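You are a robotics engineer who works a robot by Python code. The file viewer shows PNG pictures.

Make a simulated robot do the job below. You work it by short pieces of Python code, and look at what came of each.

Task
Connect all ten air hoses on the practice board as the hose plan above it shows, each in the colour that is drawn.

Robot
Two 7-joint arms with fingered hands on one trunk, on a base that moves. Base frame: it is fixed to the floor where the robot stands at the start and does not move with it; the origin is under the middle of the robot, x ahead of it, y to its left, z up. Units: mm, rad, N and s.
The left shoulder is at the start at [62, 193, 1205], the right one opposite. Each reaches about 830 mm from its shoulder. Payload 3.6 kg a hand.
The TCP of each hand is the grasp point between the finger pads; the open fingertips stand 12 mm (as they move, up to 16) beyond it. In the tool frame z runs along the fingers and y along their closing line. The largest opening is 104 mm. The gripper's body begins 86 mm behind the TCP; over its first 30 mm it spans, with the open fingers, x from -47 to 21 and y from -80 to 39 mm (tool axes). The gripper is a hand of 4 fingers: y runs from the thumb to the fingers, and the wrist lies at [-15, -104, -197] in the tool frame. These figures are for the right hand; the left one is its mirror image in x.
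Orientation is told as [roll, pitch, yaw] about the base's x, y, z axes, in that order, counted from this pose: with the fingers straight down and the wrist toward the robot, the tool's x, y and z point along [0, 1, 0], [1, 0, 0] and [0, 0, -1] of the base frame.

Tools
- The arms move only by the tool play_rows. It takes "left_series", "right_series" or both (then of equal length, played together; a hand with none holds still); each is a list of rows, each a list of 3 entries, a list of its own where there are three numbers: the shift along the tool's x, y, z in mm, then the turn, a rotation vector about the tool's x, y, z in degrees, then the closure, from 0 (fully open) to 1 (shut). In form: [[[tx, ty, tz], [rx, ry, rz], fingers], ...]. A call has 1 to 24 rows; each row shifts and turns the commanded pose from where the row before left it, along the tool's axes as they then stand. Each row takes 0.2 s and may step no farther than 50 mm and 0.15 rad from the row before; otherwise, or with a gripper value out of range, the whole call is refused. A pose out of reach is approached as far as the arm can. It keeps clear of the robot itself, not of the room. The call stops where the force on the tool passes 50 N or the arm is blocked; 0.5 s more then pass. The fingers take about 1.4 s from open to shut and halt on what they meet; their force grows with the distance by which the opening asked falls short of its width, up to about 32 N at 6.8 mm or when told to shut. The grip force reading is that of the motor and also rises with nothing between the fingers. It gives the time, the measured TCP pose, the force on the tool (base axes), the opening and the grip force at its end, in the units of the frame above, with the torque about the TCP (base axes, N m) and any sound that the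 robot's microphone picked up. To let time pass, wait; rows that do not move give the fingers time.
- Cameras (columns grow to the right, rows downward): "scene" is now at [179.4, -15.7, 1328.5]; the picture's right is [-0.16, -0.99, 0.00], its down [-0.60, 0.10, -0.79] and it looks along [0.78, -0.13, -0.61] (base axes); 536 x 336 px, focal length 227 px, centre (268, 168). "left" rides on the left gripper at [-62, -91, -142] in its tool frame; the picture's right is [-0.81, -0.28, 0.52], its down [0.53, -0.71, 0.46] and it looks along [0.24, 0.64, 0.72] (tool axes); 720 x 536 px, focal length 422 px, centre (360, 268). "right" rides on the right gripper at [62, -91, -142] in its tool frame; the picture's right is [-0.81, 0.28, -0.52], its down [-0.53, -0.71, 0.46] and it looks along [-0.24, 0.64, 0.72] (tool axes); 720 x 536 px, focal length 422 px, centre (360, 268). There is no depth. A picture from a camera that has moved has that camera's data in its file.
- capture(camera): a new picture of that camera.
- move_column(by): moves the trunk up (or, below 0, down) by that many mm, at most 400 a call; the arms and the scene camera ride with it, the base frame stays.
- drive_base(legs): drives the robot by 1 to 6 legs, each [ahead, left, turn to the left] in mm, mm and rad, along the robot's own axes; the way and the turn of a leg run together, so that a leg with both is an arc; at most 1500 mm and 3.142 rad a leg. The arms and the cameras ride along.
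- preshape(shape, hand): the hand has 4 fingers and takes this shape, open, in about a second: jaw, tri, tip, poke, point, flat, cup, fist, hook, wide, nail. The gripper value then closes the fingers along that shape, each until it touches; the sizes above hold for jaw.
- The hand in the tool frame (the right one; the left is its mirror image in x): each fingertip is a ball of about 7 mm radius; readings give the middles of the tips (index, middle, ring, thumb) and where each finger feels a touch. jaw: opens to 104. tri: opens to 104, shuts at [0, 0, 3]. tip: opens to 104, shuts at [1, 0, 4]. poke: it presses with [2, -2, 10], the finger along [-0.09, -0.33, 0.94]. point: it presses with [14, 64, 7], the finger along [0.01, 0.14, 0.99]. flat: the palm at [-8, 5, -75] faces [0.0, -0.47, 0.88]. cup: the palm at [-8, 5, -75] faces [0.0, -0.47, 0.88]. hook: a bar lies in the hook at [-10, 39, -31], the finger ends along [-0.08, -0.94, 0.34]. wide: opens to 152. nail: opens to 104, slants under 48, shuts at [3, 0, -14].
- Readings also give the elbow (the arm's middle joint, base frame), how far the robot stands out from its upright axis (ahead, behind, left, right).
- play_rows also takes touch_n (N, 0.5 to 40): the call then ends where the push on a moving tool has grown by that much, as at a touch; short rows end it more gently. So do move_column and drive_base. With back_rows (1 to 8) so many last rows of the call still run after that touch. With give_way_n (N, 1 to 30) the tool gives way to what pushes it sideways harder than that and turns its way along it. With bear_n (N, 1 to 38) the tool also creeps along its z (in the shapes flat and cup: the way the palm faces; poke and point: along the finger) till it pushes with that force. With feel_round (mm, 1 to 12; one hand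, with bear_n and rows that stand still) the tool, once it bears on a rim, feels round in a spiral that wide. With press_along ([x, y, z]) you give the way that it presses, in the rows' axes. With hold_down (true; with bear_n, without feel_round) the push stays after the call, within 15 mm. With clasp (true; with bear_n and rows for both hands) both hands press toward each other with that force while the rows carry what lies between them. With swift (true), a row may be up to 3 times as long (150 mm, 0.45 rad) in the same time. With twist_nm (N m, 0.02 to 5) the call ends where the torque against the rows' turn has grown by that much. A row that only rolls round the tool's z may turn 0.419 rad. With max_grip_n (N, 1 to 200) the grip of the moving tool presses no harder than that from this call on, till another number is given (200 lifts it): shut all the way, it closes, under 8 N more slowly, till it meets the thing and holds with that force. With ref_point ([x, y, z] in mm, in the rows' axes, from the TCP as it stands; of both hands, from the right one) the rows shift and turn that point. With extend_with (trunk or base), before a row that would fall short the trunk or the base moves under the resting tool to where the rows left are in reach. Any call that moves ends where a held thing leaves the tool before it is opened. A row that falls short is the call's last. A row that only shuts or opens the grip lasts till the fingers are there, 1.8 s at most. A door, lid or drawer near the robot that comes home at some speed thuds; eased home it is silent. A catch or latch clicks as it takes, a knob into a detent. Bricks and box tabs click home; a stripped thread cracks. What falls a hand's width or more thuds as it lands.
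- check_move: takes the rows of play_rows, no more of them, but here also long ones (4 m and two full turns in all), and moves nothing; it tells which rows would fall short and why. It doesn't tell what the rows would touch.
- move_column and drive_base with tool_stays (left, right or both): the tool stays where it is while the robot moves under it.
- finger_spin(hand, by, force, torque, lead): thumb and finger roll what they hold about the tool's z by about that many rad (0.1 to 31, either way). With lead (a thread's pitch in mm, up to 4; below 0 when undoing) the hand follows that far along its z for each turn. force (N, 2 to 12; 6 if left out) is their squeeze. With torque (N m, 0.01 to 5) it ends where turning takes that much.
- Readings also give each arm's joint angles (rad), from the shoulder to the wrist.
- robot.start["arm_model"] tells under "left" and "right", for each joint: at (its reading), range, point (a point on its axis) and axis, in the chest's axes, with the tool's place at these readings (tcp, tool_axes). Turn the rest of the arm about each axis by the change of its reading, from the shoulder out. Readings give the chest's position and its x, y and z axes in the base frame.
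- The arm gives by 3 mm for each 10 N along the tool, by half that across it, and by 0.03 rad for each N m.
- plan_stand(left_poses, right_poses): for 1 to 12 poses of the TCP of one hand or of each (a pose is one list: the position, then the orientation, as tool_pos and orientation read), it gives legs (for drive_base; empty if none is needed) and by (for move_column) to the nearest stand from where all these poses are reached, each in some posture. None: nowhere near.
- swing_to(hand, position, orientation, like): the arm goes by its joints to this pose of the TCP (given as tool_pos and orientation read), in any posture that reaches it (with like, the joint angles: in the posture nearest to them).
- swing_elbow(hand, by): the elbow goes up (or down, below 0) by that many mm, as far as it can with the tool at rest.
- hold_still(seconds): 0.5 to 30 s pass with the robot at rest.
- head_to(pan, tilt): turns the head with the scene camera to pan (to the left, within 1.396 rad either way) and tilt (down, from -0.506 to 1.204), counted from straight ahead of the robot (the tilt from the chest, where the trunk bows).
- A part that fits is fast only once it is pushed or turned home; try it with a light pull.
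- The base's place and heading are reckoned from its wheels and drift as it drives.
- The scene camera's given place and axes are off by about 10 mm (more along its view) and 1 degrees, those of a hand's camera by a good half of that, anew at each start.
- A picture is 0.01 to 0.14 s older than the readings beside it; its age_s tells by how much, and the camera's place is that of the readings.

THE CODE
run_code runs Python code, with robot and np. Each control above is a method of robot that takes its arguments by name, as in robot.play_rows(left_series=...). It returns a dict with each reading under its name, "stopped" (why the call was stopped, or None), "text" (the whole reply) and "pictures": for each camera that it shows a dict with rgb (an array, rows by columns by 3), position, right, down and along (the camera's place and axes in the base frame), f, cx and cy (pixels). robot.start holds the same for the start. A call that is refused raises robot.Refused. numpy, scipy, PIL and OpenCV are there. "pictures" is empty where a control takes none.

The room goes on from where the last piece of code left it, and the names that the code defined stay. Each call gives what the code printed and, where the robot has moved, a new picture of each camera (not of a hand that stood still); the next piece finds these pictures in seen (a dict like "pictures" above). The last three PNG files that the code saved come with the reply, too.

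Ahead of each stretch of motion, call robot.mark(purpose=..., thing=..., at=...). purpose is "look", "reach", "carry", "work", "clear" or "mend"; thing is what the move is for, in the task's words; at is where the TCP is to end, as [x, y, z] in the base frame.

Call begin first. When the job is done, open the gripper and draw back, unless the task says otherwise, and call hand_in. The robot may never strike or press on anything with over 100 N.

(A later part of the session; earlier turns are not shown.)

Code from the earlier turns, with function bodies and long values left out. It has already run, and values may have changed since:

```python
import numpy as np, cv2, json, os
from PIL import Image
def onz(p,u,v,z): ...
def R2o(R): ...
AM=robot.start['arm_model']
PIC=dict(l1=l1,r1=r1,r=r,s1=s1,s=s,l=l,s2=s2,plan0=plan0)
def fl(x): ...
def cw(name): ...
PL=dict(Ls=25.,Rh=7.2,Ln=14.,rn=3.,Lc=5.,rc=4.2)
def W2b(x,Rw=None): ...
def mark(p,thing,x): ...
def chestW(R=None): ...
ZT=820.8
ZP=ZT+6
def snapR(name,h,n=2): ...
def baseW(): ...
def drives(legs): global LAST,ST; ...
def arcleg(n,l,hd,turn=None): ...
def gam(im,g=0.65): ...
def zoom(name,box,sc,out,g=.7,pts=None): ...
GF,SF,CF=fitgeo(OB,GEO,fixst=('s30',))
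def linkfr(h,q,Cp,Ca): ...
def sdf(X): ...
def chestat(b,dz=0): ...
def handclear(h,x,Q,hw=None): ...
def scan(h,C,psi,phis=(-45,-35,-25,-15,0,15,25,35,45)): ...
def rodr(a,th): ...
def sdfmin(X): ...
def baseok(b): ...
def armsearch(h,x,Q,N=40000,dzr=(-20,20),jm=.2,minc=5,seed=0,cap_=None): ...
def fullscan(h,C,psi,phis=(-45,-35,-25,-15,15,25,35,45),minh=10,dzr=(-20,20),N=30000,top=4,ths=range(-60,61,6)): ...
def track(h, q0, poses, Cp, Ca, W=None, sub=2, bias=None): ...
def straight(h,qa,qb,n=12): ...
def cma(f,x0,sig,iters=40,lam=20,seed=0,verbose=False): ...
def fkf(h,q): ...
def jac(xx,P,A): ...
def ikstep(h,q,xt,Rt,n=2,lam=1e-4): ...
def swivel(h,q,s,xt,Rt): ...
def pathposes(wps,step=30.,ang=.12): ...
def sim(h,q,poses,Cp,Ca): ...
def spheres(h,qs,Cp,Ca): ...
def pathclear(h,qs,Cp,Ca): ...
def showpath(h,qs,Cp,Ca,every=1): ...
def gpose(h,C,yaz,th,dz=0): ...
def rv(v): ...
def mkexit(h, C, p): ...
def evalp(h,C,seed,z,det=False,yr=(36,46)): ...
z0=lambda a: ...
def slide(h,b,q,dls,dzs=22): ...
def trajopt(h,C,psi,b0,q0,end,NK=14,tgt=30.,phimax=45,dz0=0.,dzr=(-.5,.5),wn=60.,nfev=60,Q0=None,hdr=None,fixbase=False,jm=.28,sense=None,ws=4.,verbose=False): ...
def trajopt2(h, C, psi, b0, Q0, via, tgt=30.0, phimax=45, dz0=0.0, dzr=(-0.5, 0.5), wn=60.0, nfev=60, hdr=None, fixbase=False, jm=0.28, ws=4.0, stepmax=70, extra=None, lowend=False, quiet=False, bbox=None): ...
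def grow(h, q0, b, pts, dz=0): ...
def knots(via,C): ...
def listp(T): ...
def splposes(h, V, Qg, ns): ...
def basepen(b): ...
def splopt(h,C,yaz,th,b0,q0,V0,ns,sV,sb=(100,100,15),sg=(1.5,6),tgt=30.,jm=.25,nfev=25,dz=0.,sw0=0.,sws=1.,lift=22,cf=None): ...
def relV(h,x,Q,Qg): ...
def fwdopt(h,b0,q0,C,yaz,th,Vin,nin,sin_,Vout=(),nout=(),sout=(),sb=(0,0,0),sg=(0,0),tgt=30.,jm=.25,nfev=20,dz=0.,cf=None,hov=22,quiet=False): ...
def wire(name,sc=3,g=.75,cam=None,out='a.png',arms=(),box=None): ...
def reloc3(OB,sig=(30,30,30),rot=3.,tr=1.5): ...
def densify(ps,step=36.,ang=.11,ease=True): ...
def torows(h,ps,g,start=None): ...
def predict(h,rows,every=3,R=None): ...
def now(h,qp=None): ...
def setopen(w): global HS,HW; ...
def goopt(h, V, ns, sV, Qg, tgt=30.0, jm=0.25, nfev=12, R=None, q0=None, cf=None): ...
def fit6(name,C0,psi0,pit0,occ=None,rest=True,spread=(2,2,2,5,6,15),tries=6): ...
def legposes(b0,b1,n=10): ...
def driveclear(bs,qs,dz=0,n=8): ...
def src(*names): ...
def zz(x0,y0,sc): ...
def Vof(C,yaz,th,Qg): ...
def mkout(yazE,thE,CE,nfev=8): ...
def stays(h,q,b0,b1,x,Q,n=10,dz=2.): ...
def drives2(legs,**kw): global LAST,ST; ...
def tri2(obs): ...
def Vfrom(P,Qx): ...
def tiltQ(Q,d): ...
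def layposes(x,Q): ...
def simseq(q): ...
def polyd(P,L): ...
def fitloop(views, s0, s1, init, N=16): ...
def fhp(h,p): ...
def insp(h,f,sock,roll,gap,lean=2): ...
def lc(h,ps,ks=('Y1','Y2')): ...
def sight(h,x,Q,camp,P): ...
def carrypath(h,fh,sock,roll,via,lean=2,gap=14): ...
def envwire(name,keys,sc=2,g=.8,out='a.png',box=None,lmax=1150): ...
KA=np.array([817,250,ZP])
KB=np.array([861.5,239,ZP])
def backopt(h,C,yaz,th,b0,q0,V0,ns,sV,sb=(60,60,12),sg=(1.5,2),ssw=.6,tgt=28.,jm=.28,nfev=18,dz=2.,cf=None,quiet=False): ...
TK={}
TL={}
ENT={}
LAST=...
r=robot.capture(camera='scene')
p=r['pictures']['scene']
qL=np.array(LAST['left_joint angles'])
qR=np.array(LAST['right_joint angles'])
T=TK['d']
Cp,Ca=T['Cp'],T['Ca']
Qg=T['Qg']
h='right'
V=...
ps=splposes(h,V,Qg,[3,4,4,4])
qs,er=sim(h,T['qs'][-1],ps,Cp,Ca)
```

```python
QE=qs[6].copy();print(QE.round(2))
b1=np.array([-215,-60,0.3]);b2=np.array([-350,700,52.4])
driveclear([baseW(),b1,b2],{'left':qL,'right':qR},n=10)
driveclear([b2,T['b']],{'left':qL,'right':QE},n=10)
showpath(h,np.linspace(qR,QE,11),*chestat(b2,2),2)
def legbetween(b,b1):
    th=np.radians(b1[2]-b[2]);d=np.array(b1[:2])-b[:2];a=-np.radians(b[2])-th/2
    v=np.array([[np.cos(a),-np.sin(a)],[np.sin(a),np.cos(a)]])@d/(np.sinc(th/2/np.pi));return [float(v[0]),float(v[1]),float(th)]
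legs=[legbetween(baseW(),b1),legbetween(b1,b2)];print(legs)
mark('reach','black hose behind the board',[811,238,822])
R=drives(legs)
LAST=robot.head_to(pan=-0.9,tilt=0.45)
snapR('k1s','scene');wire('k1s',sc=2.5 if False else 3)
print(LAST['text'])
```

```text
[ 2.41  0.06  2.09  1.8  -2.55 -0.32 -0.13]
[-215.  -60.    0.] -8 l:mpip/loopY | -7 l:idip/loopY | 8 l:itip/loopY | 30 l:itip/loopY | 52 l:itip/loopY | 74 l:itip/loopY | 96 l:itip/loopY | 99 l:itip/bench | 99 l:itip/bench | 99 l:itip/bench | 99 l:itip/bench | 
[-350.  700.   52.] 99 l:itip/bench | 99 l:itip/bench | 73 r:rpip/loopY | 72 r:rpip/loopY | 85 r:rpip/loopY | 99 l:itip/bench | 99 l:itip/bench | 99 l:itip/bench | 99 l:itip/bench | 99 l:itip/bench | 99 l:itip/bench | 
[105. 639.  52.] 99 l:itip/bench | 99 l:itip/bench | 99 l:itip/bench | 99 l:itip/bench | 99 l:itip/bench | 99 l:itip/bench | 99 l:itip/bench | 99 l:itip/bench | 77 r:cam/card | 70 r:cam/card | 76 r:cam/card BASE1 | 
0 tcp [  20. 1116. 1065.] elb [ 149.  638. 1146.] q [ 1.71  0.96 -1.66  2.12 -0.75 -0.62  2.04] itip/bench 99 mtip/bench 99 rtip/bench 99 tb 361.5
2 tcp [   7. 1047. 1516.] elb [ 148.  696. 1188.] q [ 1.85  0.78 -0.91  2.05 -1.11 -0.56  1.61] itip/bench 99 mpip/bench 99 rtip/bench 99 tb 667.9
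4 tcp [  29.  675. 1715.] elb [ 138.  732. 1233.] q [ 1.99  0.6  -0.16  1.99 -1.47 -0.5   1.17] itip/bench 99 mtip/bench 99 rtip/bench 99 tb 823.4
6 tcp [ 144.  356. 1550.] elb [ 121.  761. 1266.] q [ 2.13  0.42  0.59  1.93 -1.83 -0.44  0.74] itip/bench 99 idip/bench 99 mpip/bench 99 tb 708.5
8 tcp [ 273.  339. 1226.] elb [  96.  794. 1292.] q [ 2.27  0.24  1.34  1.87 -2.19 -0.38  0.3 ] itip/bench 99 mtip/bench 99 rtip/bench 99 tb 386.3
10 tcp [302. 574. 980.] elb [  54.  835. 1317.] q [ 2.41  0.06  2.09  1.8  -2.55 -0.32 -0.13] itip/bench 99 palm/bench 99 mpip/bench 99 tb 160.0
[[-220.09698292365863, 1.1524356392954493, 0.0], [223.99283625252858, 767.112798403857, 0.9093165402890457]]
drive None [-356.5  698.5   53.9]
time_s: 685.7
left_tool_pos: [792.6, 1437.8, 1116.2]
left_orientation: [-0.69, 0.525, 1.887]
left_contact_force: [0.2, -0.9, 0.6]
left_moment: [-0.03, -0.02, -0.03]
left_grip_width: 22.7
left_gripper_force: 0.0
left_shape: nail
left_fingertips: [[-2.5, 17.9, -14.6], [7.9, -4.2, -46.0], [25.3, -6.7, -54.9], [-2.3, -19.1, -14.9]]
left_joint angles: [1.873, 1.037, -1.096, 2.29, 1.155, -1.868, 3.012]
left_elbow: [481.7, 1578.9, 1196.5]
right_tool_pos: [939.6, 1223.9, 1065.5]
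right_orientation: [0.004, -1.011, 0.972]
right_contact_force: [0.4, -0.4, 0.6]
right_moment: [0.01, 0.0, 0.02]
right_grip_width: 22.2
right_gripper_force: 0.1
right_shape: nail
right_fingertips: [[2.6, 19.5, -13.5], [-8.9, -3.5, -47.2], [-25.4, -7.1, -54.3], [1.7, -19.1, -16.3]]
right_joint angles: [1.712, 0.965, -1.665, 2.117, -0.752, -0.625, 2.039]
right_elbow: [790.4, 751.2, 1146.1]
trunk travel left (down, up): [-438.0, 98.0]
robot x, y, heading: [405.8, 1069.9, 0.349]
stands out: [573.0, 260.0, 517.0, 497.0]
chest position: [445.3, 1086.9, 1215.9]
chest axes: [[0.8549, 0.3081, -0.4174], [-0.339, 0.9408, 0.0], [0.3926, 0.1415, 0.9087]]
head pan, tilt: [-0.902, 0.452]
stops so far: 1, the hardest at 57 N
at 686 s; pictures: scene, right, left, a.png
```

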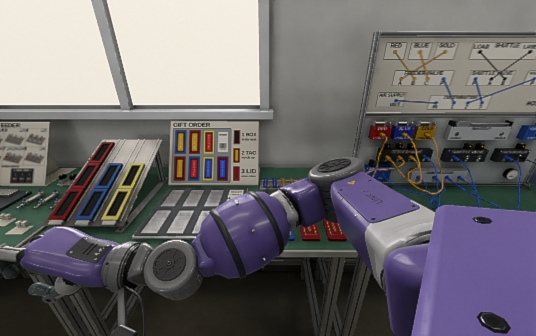

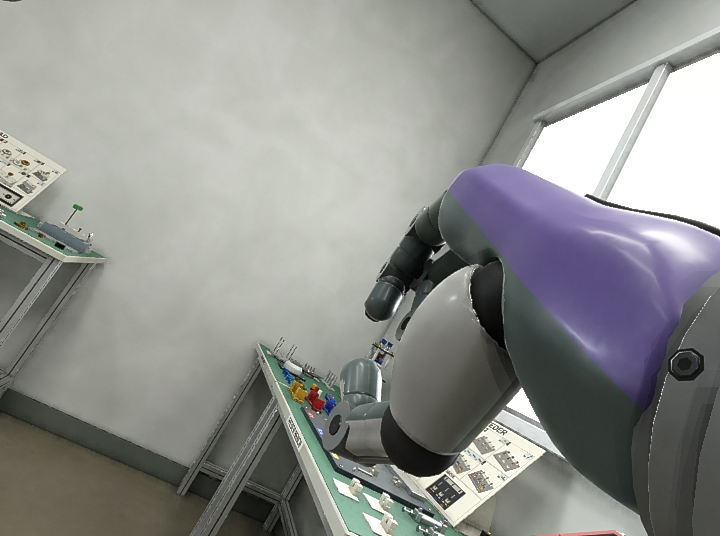

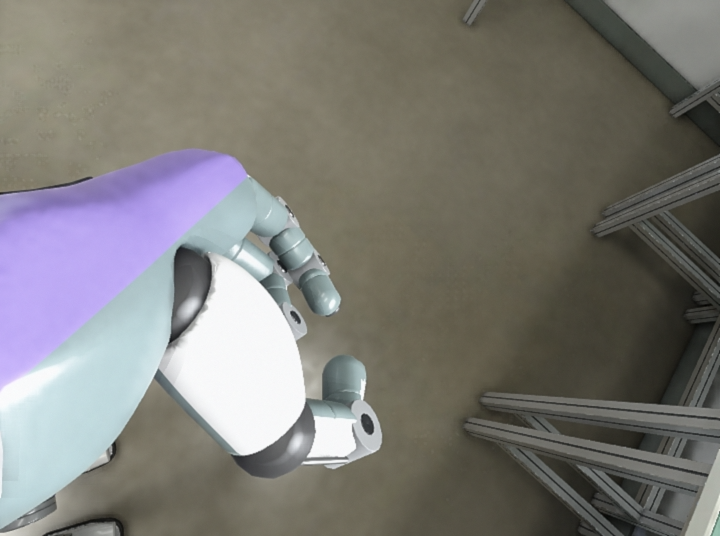

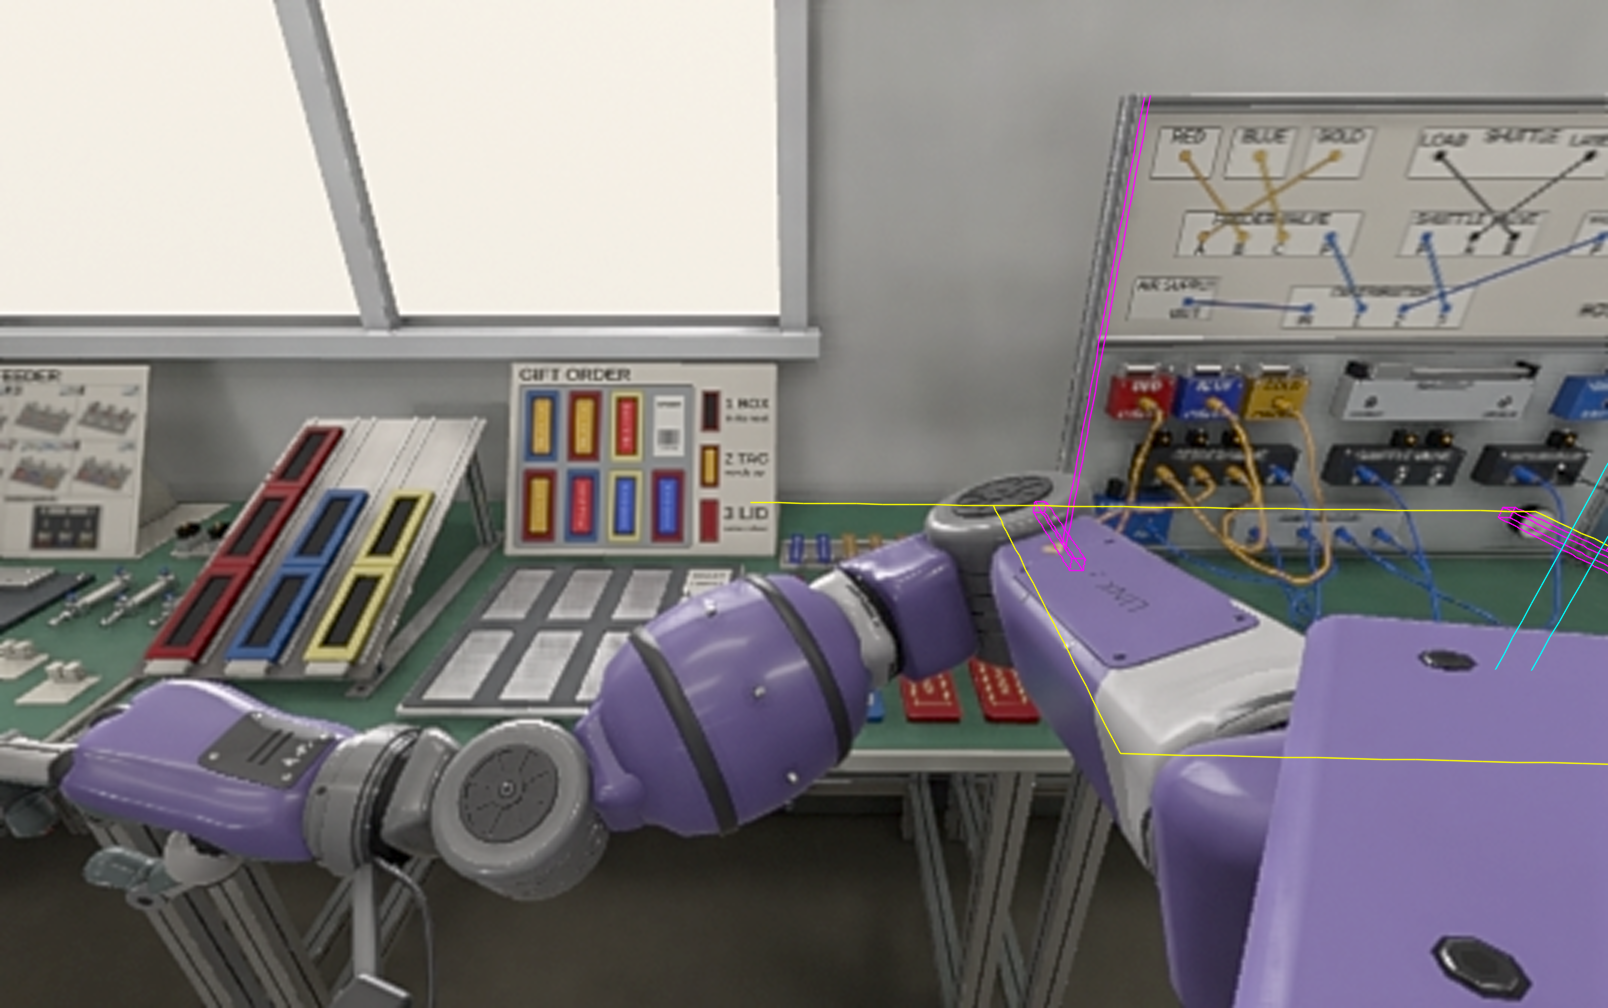

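```python
f=zz(0,0,3);print(GF)
_=reloc3([('k1s',f(1372,403),'LOAD'),('k1s',f(1504,402),'LASER'),('k1s',f(1403,473),'sA'),('k1s',f(1437,473),'sB'),('k1s',f(1120,110),('n1',394,None)),('k1s',f(1062,440),('n1',394,None)),('k1s',f(950,752),('nb',None,ZT))])
Cp,Ca=chestW();x,Q,P,A=linkfr('right',QE,Cp,Ca);print(x,baseW())
xb,Qb=W2b(x,Q)
showpath(h,np.linspace(LAST['right_joint angles'],QE,11),Cp,Ca,2)
try:
    R=robot.swing_to(hand='right',position=fl(xb),orientation=fl(R2o(Qb)),like=fl(QE));LAST=R;print(R['text'])
except robot.Refused as e: print('refused',e)
```

```text
{'nf0': np.float64(685.9863070380518), 'nf1': np.float64(885.9622610974062), 'lf': np.float64(-430.0771228259916), 'n0': np.float64(715.342302675847), 'n1': np.float64(733.0740855889919), 'zt': np.float64(1440.7764263732804), 'lL': np.float64(394.10752572095424), 'nw': np.float64(911.848380943456), 'lb': np.float64(-497.5545497192584), 'nb': np.float64(319.84206737504496), 'ndoor': np.float64(890.404776489675), 'lh': np.float64(-681.5246327711654), 'zh0': np.float64(1022.9477701254337), 'zh1': np.float64(1261.8447007467676), 'nlock': np.float64(883.0227806052617), 'llock': np.float64(-670.2018489325739), 'zlock': np.float64(952.3504836207244), 'nfr': np.float64(875.5095031089476), 'lfr0': np.float64(-532.892499273545), 'lfr1': np.float64(-600.015516069658), 'ls': np.float64(710.5974151013891), 'zs0': np.float64(1103.8784894923397), 'zs1': np.float64(1131.5269333837084), 'ns': np.float64(787.7808749997008)}
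base [-356.5  698.6   53.9] -> [-352.6  712.1   52. ] resid [0.3 0.7 0.6 0.8 0.4 0.  0. ] cam [-1.8 -0.7 -0.6 -0.  -0.   0.3]
[293.94 580.77 981.01] [-352.6  712.1   52. ]
0 tcp [  19. 1125. 1067.] elb [ 142.  645. 1147.] q [ 1.71  0.96 -1.66  2.12 -0.75 -0.62  2.04] itip/bench 99 ikn/bench 99 mpip/bench 99 tb 364.0
2 tcp [   4. 1055. 1518.] elb [ 142.  703. 1190.] q [ 1.85  0.78 -0.91  2.05 -1.11 -0.56  1.61] itip/bench 99 ikn/bench 99 palm/bench 99 tb 671.3
4 tcp [  21.  682. 1716.] elb [ 131.  740. 1234.] q [ 1.99  0.6  -0.16  1.99 -1.47 -0.5   1.17] itip/bench 99 mtip/bench 99 rtip/bench 99 tb 827.3
6 tcp [ 133.  362. 1551.] elb [ 115.  768. 1268.] q [ 2.13  0.42  0.59  1.93 -1.83 -0.44  0.74] itip/bench 99 mtip/bench 99 rtip/bench 99 tb 711.5
8 tcp [ 262.  345. 1226.] elb [  90.  802. 1293.] q [ 2.27  0.24  1.34  1.87 -2.19 -0.38  0.3 ] itip/bench 99 mtip/bench 99 rtip/bench 99 tb 388.7
10 tcp [294. 581. 981.] elb [  48.  843. 1318.] q [ 2.41  0.06  2.09  1.8  -2.55 -0.32 -0.13] itip/bench 99 mpip/bench 99 ikn/bench 99 tb 161.6
time_s: 697.3
left_tool_pos: [792.6, 1437.7, 1116.2]
left_orientation: [-0.69, 0.525, 1.887]
left_contact_force: [0.9, -0.1, -0.3]
left_moment: [0.03, -0.02, 0.01]
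left_grip_width: 22.7
left_gripper_force: 0.1
left_shape: nail
left_fingertips: [[-2.5, 17.9, -14.6], [7.9, -4.2, -46.0], [25.3, -6.7, -54.9], [-2.3, -19.1, -14.9]]
left_joint angles: [1.869, 1.037, -1.098, 2.29, 1.152, -1.864, 3.014]
left_elbow: [479.5, 1576.9, 1198.8]
right_tool_pos: [884.6, 616.2, 981.6]
right_orientation: [-0.591, 0.137, -0.868]
right_contact_force: [0.1, -0.2, -0.4]
right_moment: [0.02, 0.03, 0.0]
right_grip_width: 22.2
right_gripper_force: 0.1
right_shape: nail
right_fingertips: [[2.6, 19.5, -13.5], [-8.9, -3.5, -47.2], [-25.4, -7.1, -54.3], [1.7, -19.1, -16.3]]
right_joint angles: [2.372, 0.042, 2.059, 1.799, -2.429, -0.351, -0.227]
right_elbow: [819.1, 975.9, 1307.2]
trunk travel left (down, up): [-438.0, 98.0]
robot x, y, heading: [405.8, 1069.8, 0.349]
stands out: [493.0, 260.0, 517.0, 647.0]
chest position: [444.1, 1087.0, 1216.3]
chest axes: [[0.8558, 0.3084, -0.4152], [-0.339, 0.9408, 0.0], [0.3906, 0.1407, 0.9097]]
head pan, tilt: [-0.902, 0.452]
stops so far: 1, the hardest at 57 N
at 697 s; pictures: scene, right
```

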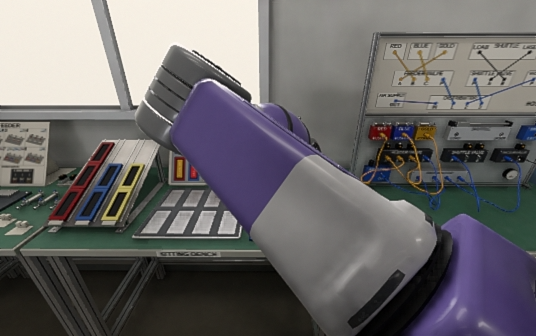

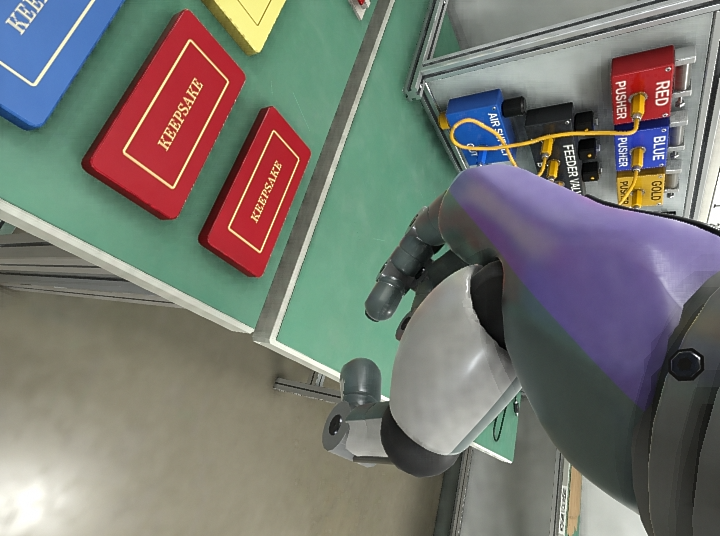

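```python
snapR('k1r','right');snapR('k1s2','scene');wire('k1r',sc=2);now('right',QE)
```

```text
0 tcp [294. 580. 981.] elb [  46.  849. 1309.] q [ 2.37  0.04  2.06  1.8  -2.43 -0.35 -0.23] itip/bench 99 mpip/bench 99 ikn/bench 99 tb 161.6
  joints - predicted [-0.04 -0.02 -0.03 -0.01  0.12 -0.03 -0.1 ] elbow off 13.1
at 697 s; pictures: a.png
```

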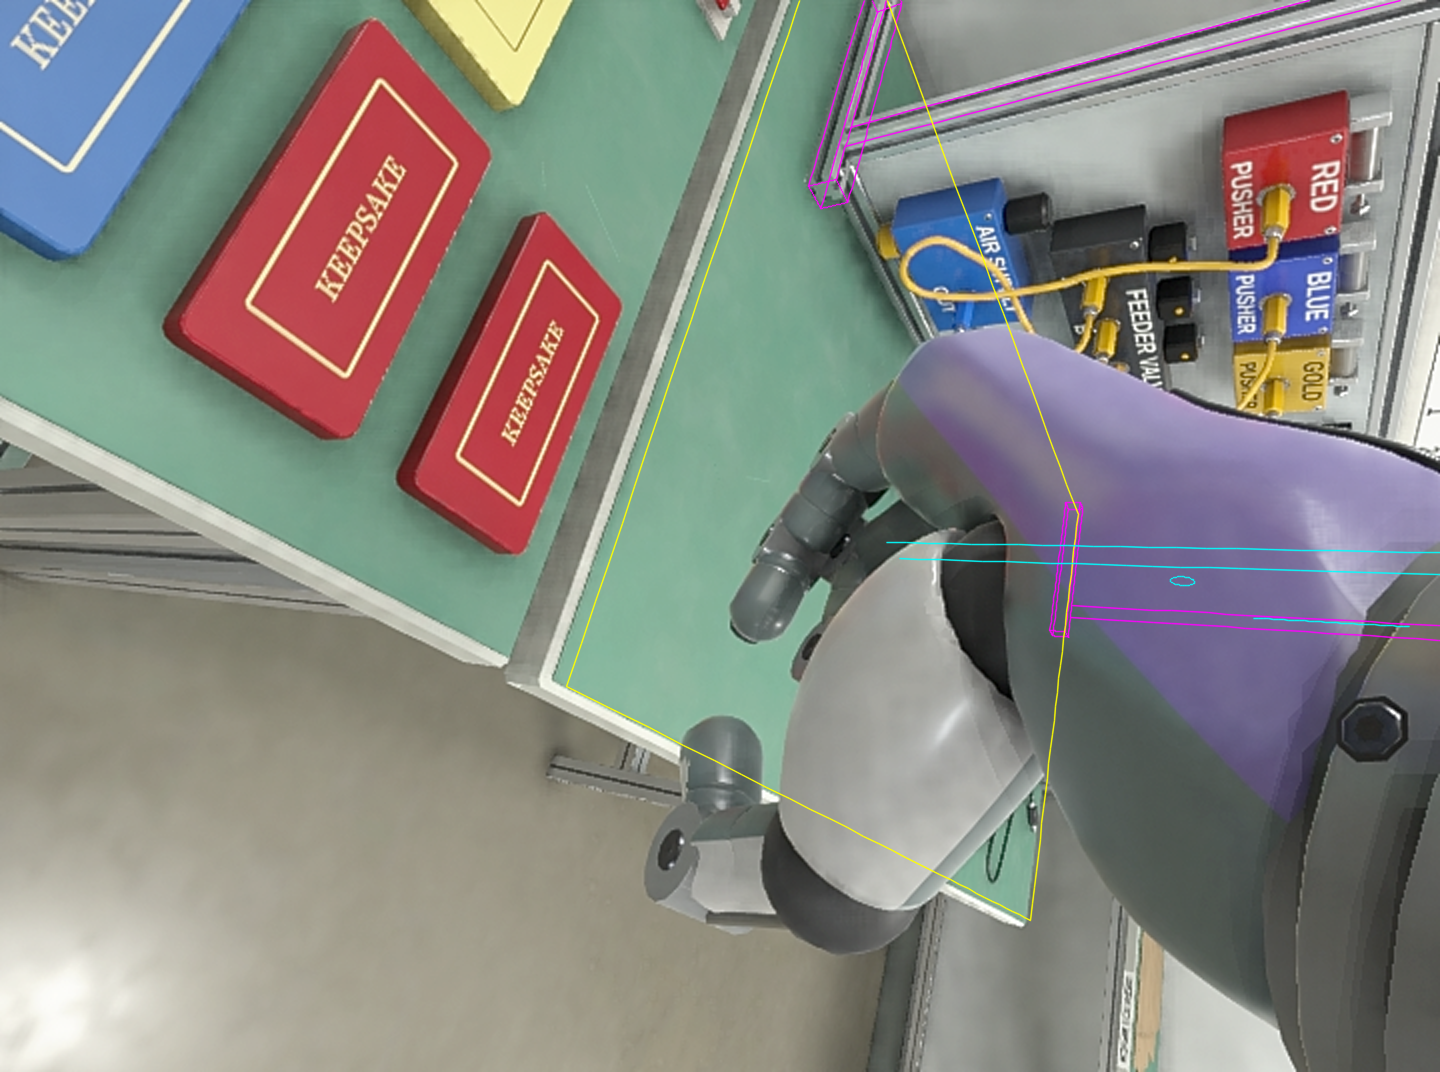

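```python
qR=np.array(LAST['right_joint angles']);bT=TK['d']['b'].copy()
driveclear([baseW(),bT],{'left':qL,'right':qR},n=10)
mark('reach','black hose behind the board',[811,238,822])
R=drives([arcleg(*bT)])
snapR('k2r','right');snapR('k2s','scene');wire('k2r',sc=2);now('right')
```

```text
[105. 639.  52.] 99 l:itip/bench | 99 l:itip/bench | 99 l:itip/bench | 99 l:itip/bench | 99 l:itip/bench | 99 l:itip/bench | 99 l:itip/bench | 99 l:itip/bench | 76 r:cam/card | 69 r:cam/card | 76 r:cam/card BASE1 | 
drive None [ 97.5 635.8  52.4]
0 tcp [752. 515. 982.] elb [ 500.  780. 1309.] q [ 2.37  0.04  2.06  1.8  -2.43 -0.35 -0.22] cam/card 75 ipip/wall 93 flange/sill 94 tb 162.1
at 701 s; pictures: scene, right, left, a.png
```

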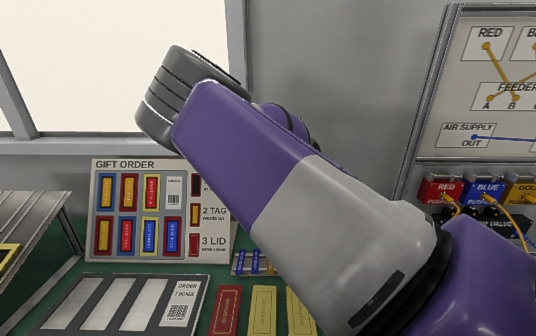

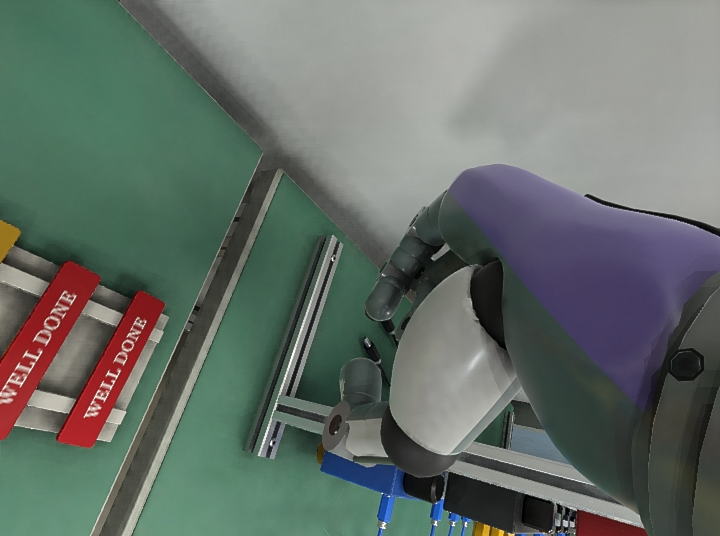

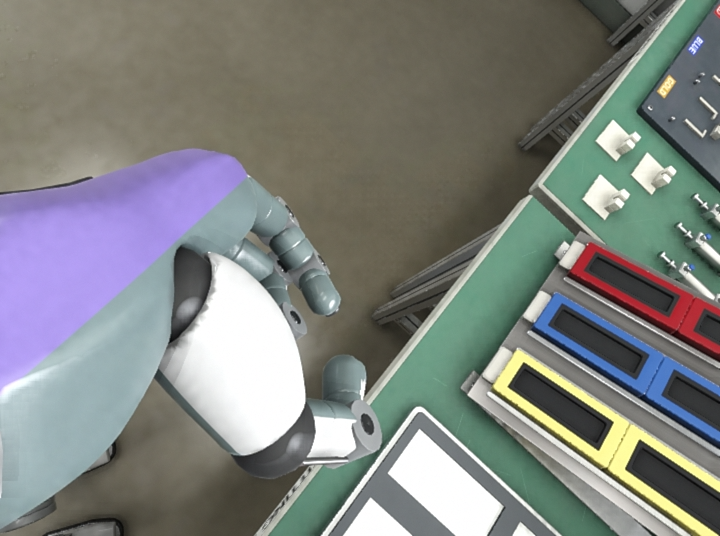

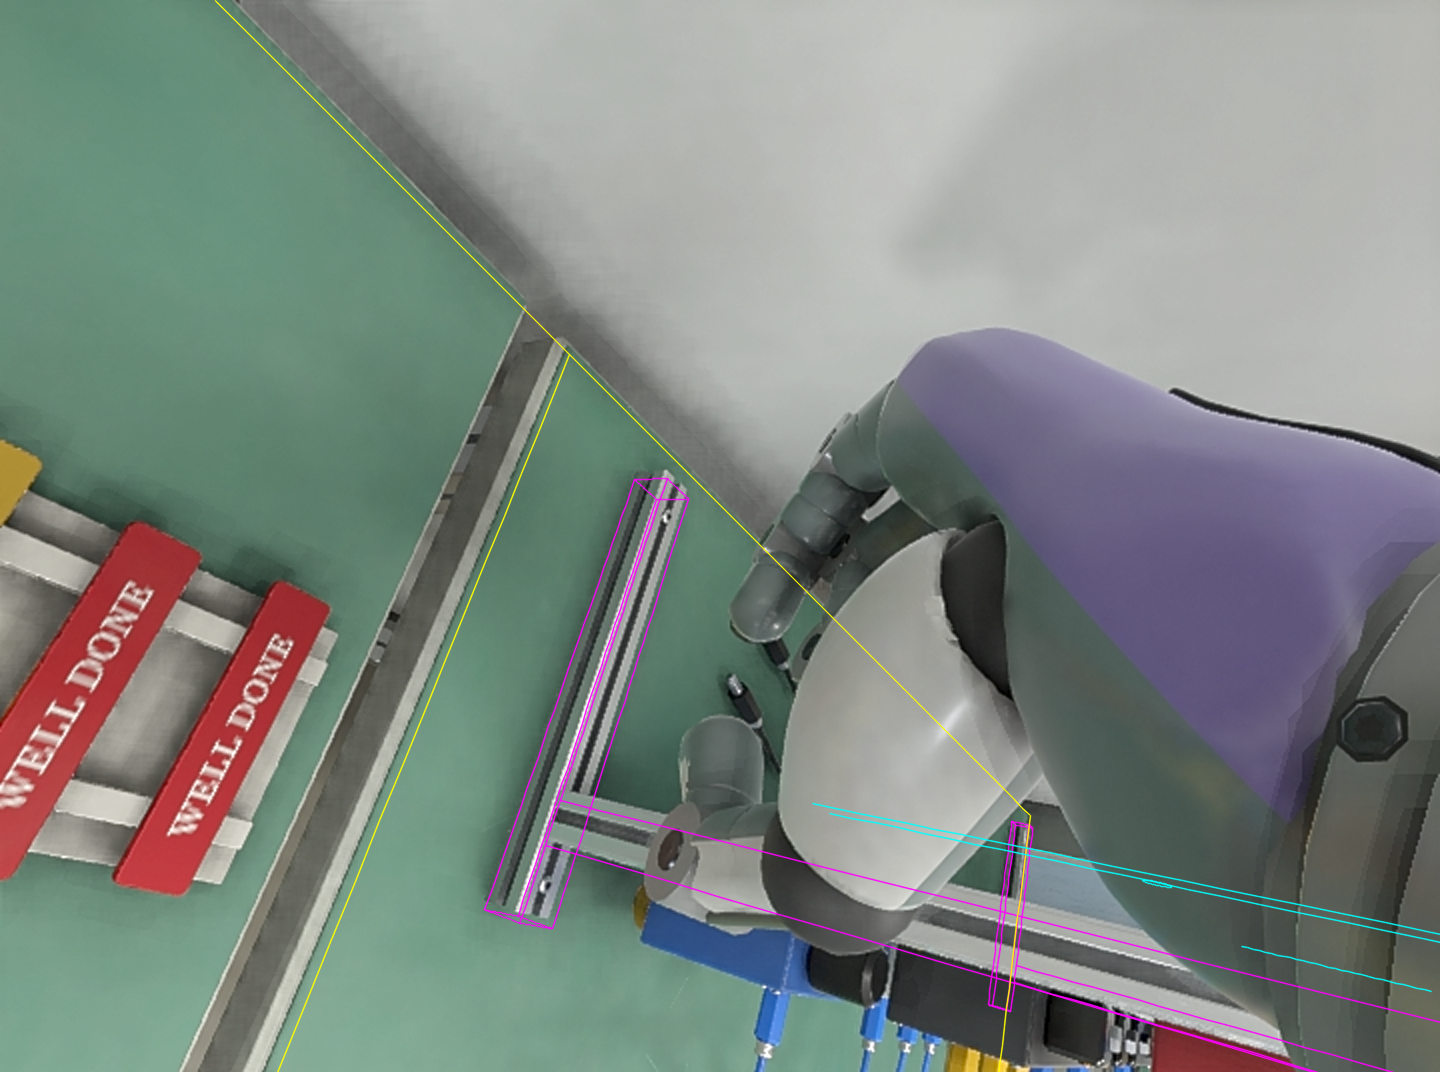

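```python
zoom('k2r',(230,150,430,350),6,'a.png');zoom('k2r',(220,340,420,536),6,'b.png');zoom('k2r',(440,370,720,536),5,'c.png')
```

```text
at 701 s; pictures: a.png, b.png, c.png
```

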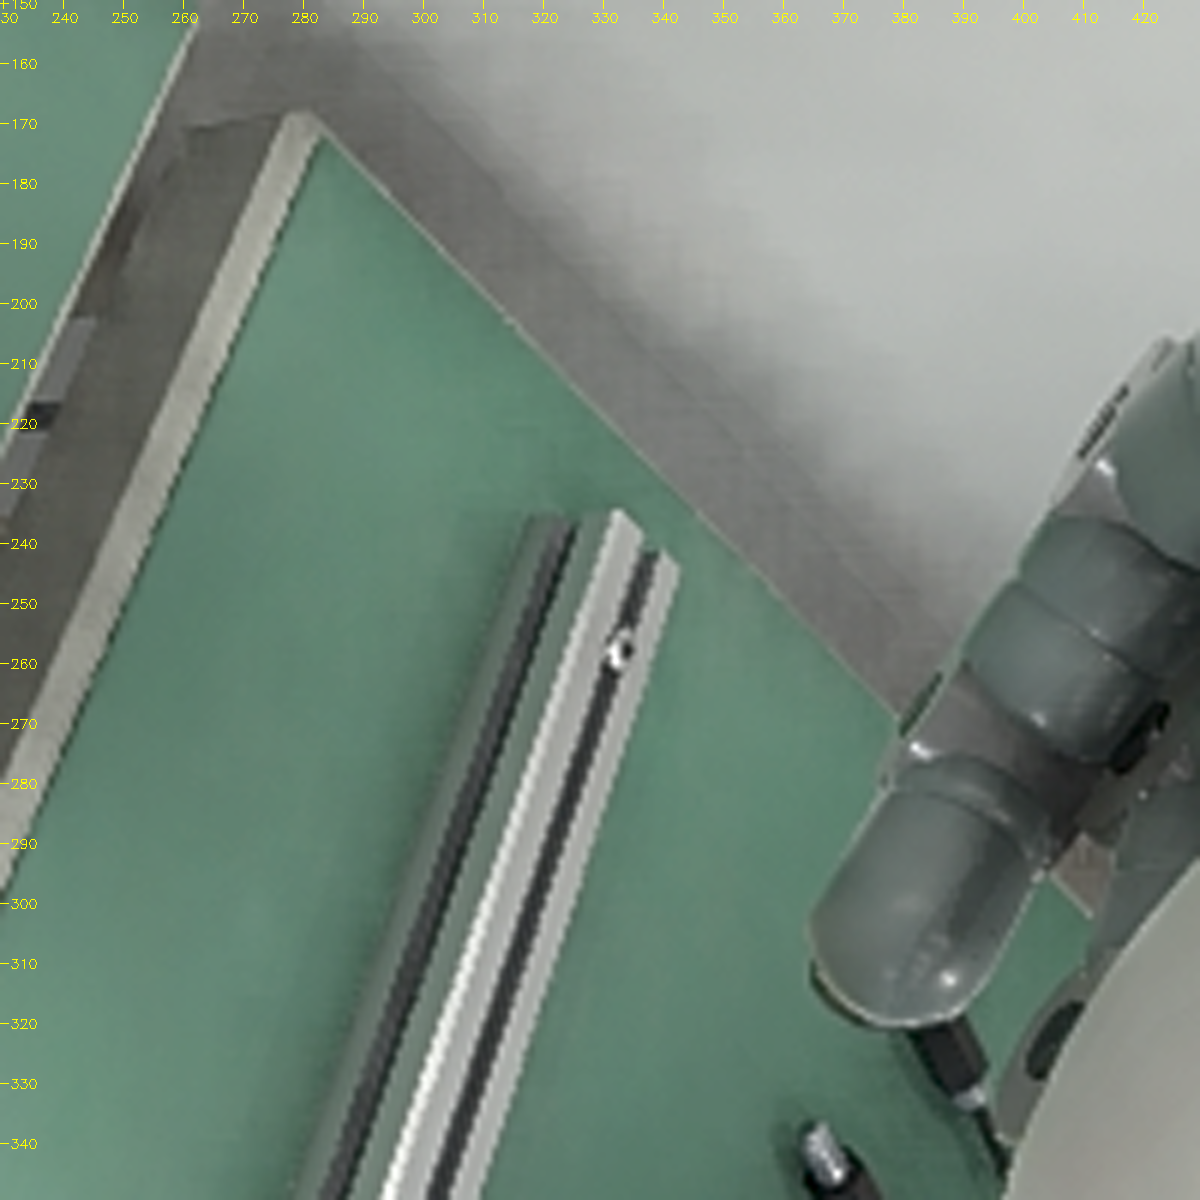

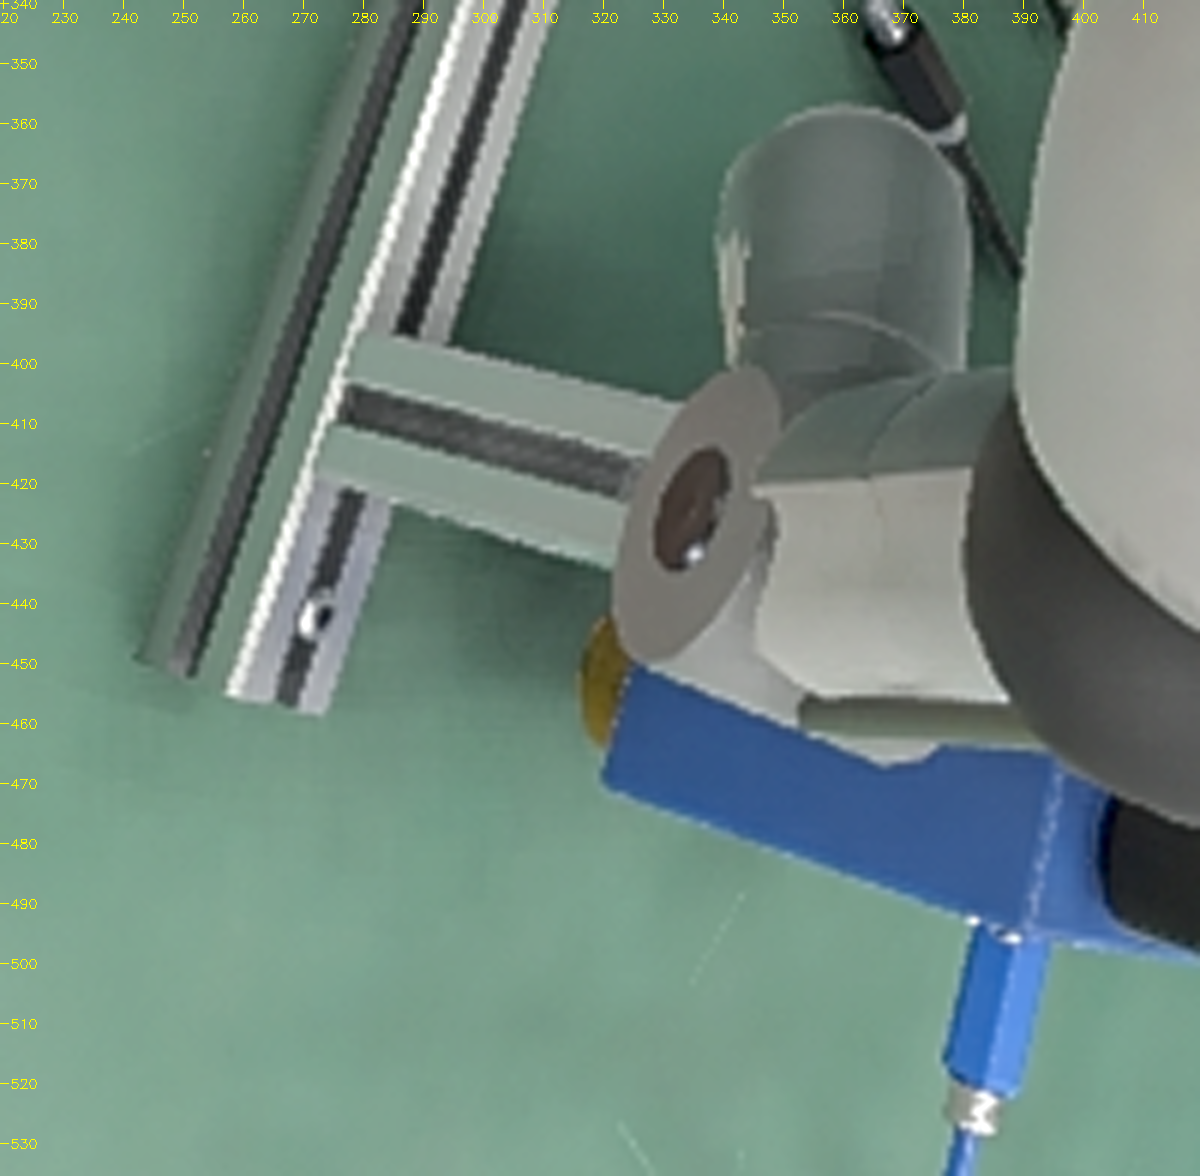

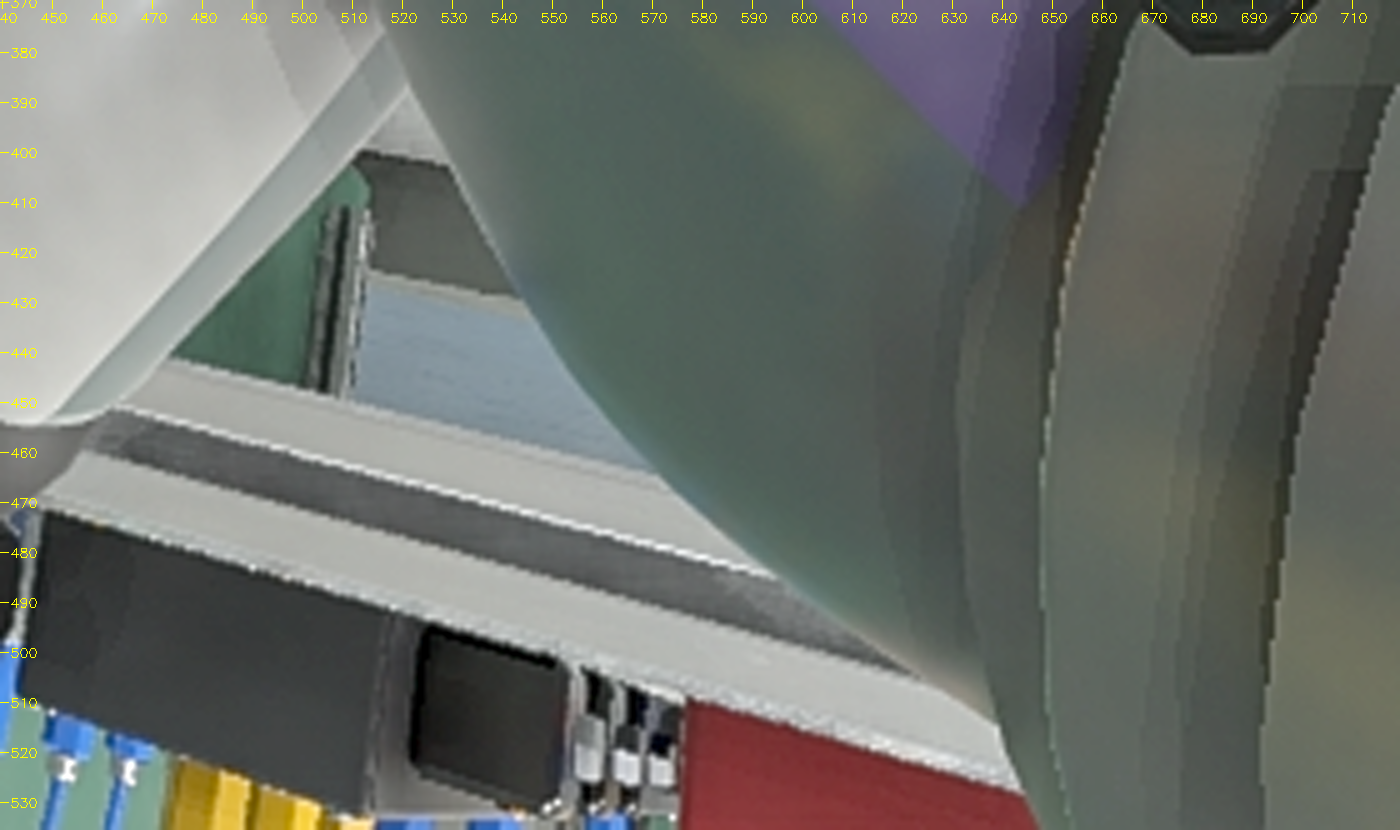

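```python
a=zz(230,150,6);b=zz(220,340,6);c=zz(440,370,5);k='k2r'
OB=[(k,a(616,508),(886,394,ZT+20)),(k,a(682,570),(886,374,ZT+20)),(k,a(532,514),(886,394,ZT)),
(k,b(224,696),(686,394,ZT+20)),(k,b(325,716),(686,374,ZT+20)),(k,b(135,660),(686,394,ZT)),
(k,b(660,400),(735.3,394,None)),(k,b(600,567),(715.3,394,None)),(k,c(200,366),(735.3,394,None)),(k,c(630,467),(735.3,394,None)),(k,c(60,512),(715.3,394,None)),(k,c(1000,786),(715.3,394,None)),
(k,a(500,313),(911.8,None,ZT)),(k,a(880,700),(911.8,None,ZT)),(k,c(342,207),(886,-410,ZT+20))]
C=reloc3(OB);c_=C[k]
print('plug A tip',onz(c_,*a(815,1125),ZP),'rear collar',onz(c_,*b(952,133),ZP),'plug B collar',onz(c_,*a(970,1098),ZP))
c_=cw(k);print('plug A tip',onz(c_,*a(815,1125),ZP),'rear collar',onz(c_,*b(952,133),ZP),'plug B collar',onz(c_,*a(970,1098),ZP))
wire(k,sc=2);now('right');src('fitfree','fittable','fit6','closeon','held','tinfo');print(PL)
```

```text
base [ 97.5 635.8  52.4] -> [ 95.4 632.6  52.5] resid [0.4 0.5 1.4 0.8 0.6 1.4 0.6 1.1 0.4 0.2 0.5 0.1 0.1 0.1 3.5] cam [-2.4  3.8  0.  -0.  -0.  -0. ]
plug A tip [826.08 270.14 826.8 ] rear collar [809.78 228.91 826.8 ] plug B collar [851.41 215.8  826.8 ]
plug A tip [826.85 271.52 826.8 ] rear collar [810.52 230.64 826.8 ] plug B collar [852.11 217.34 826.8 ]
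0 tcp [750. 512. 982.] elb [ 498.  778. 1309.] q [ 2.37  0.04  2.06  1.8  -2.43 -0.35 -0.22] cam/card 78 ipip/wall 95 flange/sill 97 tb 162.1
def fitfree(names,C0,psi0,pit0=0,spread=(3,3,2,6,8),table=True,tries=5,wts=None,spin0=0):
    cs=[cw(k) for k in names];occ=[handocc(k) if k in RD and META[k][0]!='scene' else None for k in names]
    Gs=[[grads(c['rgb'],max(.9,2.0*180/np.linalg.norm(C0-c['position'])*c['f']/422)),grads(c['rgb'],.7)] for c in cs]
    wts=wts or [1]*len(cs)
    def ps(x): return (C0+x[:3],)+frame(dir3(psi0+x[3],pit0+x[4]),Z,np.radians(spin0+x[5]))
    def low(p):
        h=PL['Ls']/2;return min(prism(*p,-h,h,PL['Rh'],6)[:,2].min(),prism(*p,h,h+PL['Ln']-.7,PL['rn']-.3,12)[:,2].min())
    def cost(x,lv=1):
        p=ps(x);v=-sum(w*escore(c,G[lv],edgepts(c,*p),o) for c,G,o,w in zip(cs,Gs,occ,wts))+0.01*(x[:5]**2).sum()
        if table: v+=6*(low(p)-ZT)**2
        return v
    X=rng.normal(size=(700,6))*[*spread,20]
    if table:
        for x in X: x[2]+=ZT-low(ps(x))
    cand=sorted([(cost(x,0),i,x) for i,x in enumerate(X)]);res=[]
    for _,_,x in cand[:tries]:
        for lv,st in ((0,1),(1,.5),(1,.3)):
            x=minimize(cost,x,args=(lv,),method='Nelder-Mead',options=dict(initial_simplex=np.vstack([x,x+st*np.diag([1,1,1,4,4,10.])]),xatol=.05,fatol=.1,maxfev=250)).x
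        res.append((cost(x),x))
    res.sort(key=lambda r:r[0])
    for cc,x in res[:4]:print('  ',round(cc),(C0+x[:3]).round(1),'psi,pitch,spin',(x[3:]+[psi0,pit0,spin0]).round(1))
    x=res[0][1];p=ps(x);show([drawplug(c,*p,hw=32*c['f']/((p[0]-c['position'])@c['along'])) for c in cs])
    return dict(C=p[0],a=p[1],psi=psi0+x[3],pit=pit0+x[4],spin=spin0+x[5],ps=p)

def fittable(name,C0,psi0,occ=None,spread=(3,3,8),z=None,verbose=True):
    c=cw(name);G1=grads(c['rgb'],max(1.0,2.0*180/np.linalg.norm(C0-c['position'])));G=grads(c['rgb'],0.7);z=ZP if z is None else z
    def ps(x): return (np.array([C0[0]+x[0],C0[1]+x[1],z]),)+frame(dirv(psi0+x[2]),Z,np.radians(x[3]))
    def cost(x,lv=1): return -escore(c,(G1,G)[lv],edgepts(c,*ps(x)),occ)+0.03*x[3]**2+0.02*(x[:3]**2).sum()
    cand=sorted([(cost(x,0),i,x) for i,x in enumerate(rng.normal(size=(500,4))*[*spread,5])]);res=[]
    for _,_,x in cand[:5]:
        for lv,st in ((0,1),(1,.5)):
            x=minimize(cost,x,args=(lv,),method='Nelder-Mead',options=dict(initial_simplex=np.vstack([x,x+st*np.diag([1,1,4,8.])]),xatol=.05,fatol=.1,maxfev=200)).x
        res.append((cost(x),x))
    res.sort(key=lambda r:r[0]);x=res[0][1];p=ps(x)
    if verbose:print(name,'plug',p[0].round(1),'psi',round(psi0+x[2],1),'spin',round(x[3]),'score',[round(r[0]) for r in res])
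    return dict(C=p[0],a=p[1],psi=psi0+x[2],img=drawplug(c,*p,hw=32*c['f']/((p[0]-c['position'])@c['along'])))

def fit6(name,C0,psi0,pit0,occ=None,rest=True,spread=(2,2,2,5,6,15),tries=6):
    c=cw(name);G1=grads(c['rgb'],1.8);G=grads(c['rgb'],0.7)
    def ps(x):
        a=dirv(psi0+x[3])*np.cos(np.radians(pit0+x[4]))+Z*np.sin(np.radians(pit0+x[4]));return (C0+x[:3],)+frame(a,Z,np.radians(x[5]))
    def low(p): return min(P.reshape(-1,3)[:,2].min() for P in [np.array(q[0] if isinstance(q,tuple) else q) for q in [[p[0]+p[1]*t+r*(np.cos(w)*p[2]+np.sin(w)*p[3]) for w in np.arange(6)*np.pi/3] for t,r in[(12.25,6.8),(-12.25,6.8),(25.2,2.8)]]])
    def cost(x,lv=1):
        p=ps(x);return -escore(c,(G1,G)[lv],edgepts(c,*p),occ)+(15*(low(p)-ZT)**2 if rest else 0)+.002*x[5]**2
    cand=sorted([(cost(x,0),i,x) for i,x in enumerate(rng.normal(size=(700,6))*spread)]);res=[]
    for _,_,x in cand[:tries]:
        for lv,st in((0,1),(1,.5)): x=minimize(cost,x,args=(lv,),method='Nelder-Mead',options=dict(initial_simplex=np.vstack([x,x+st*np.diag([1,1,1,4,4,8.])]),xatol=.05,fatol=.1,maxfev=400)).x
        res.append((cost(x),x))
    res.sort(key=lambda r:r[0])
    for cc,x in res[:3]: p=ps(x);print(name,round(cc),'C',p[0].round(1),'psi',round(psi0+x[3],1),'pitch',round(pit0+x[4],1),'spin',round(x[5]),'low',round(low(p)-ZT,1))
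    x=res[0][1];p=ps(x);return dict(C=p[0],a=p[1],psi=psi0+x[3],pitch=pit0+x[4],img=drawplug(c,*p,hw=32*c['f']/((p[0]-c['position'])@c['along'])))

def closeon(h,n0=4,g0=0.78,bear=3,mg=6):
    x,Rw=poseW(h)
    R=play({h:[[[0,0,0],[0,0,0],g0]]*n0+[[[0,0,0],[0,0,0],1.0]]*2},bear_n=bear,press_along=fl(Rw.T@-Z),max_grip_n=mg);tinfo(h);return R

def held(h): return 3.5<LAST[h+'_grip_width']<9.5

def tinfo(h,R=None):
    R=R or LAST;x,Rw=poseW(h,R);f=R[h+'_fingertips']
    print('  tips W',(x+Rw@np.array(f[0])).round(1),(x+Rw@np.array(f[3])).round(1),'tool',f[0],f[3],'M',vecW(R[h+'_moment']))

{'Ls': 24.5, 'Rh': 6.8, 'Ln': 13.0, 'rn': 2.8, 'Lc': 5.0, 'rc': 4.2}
at 701 s; pictures: a.png
```

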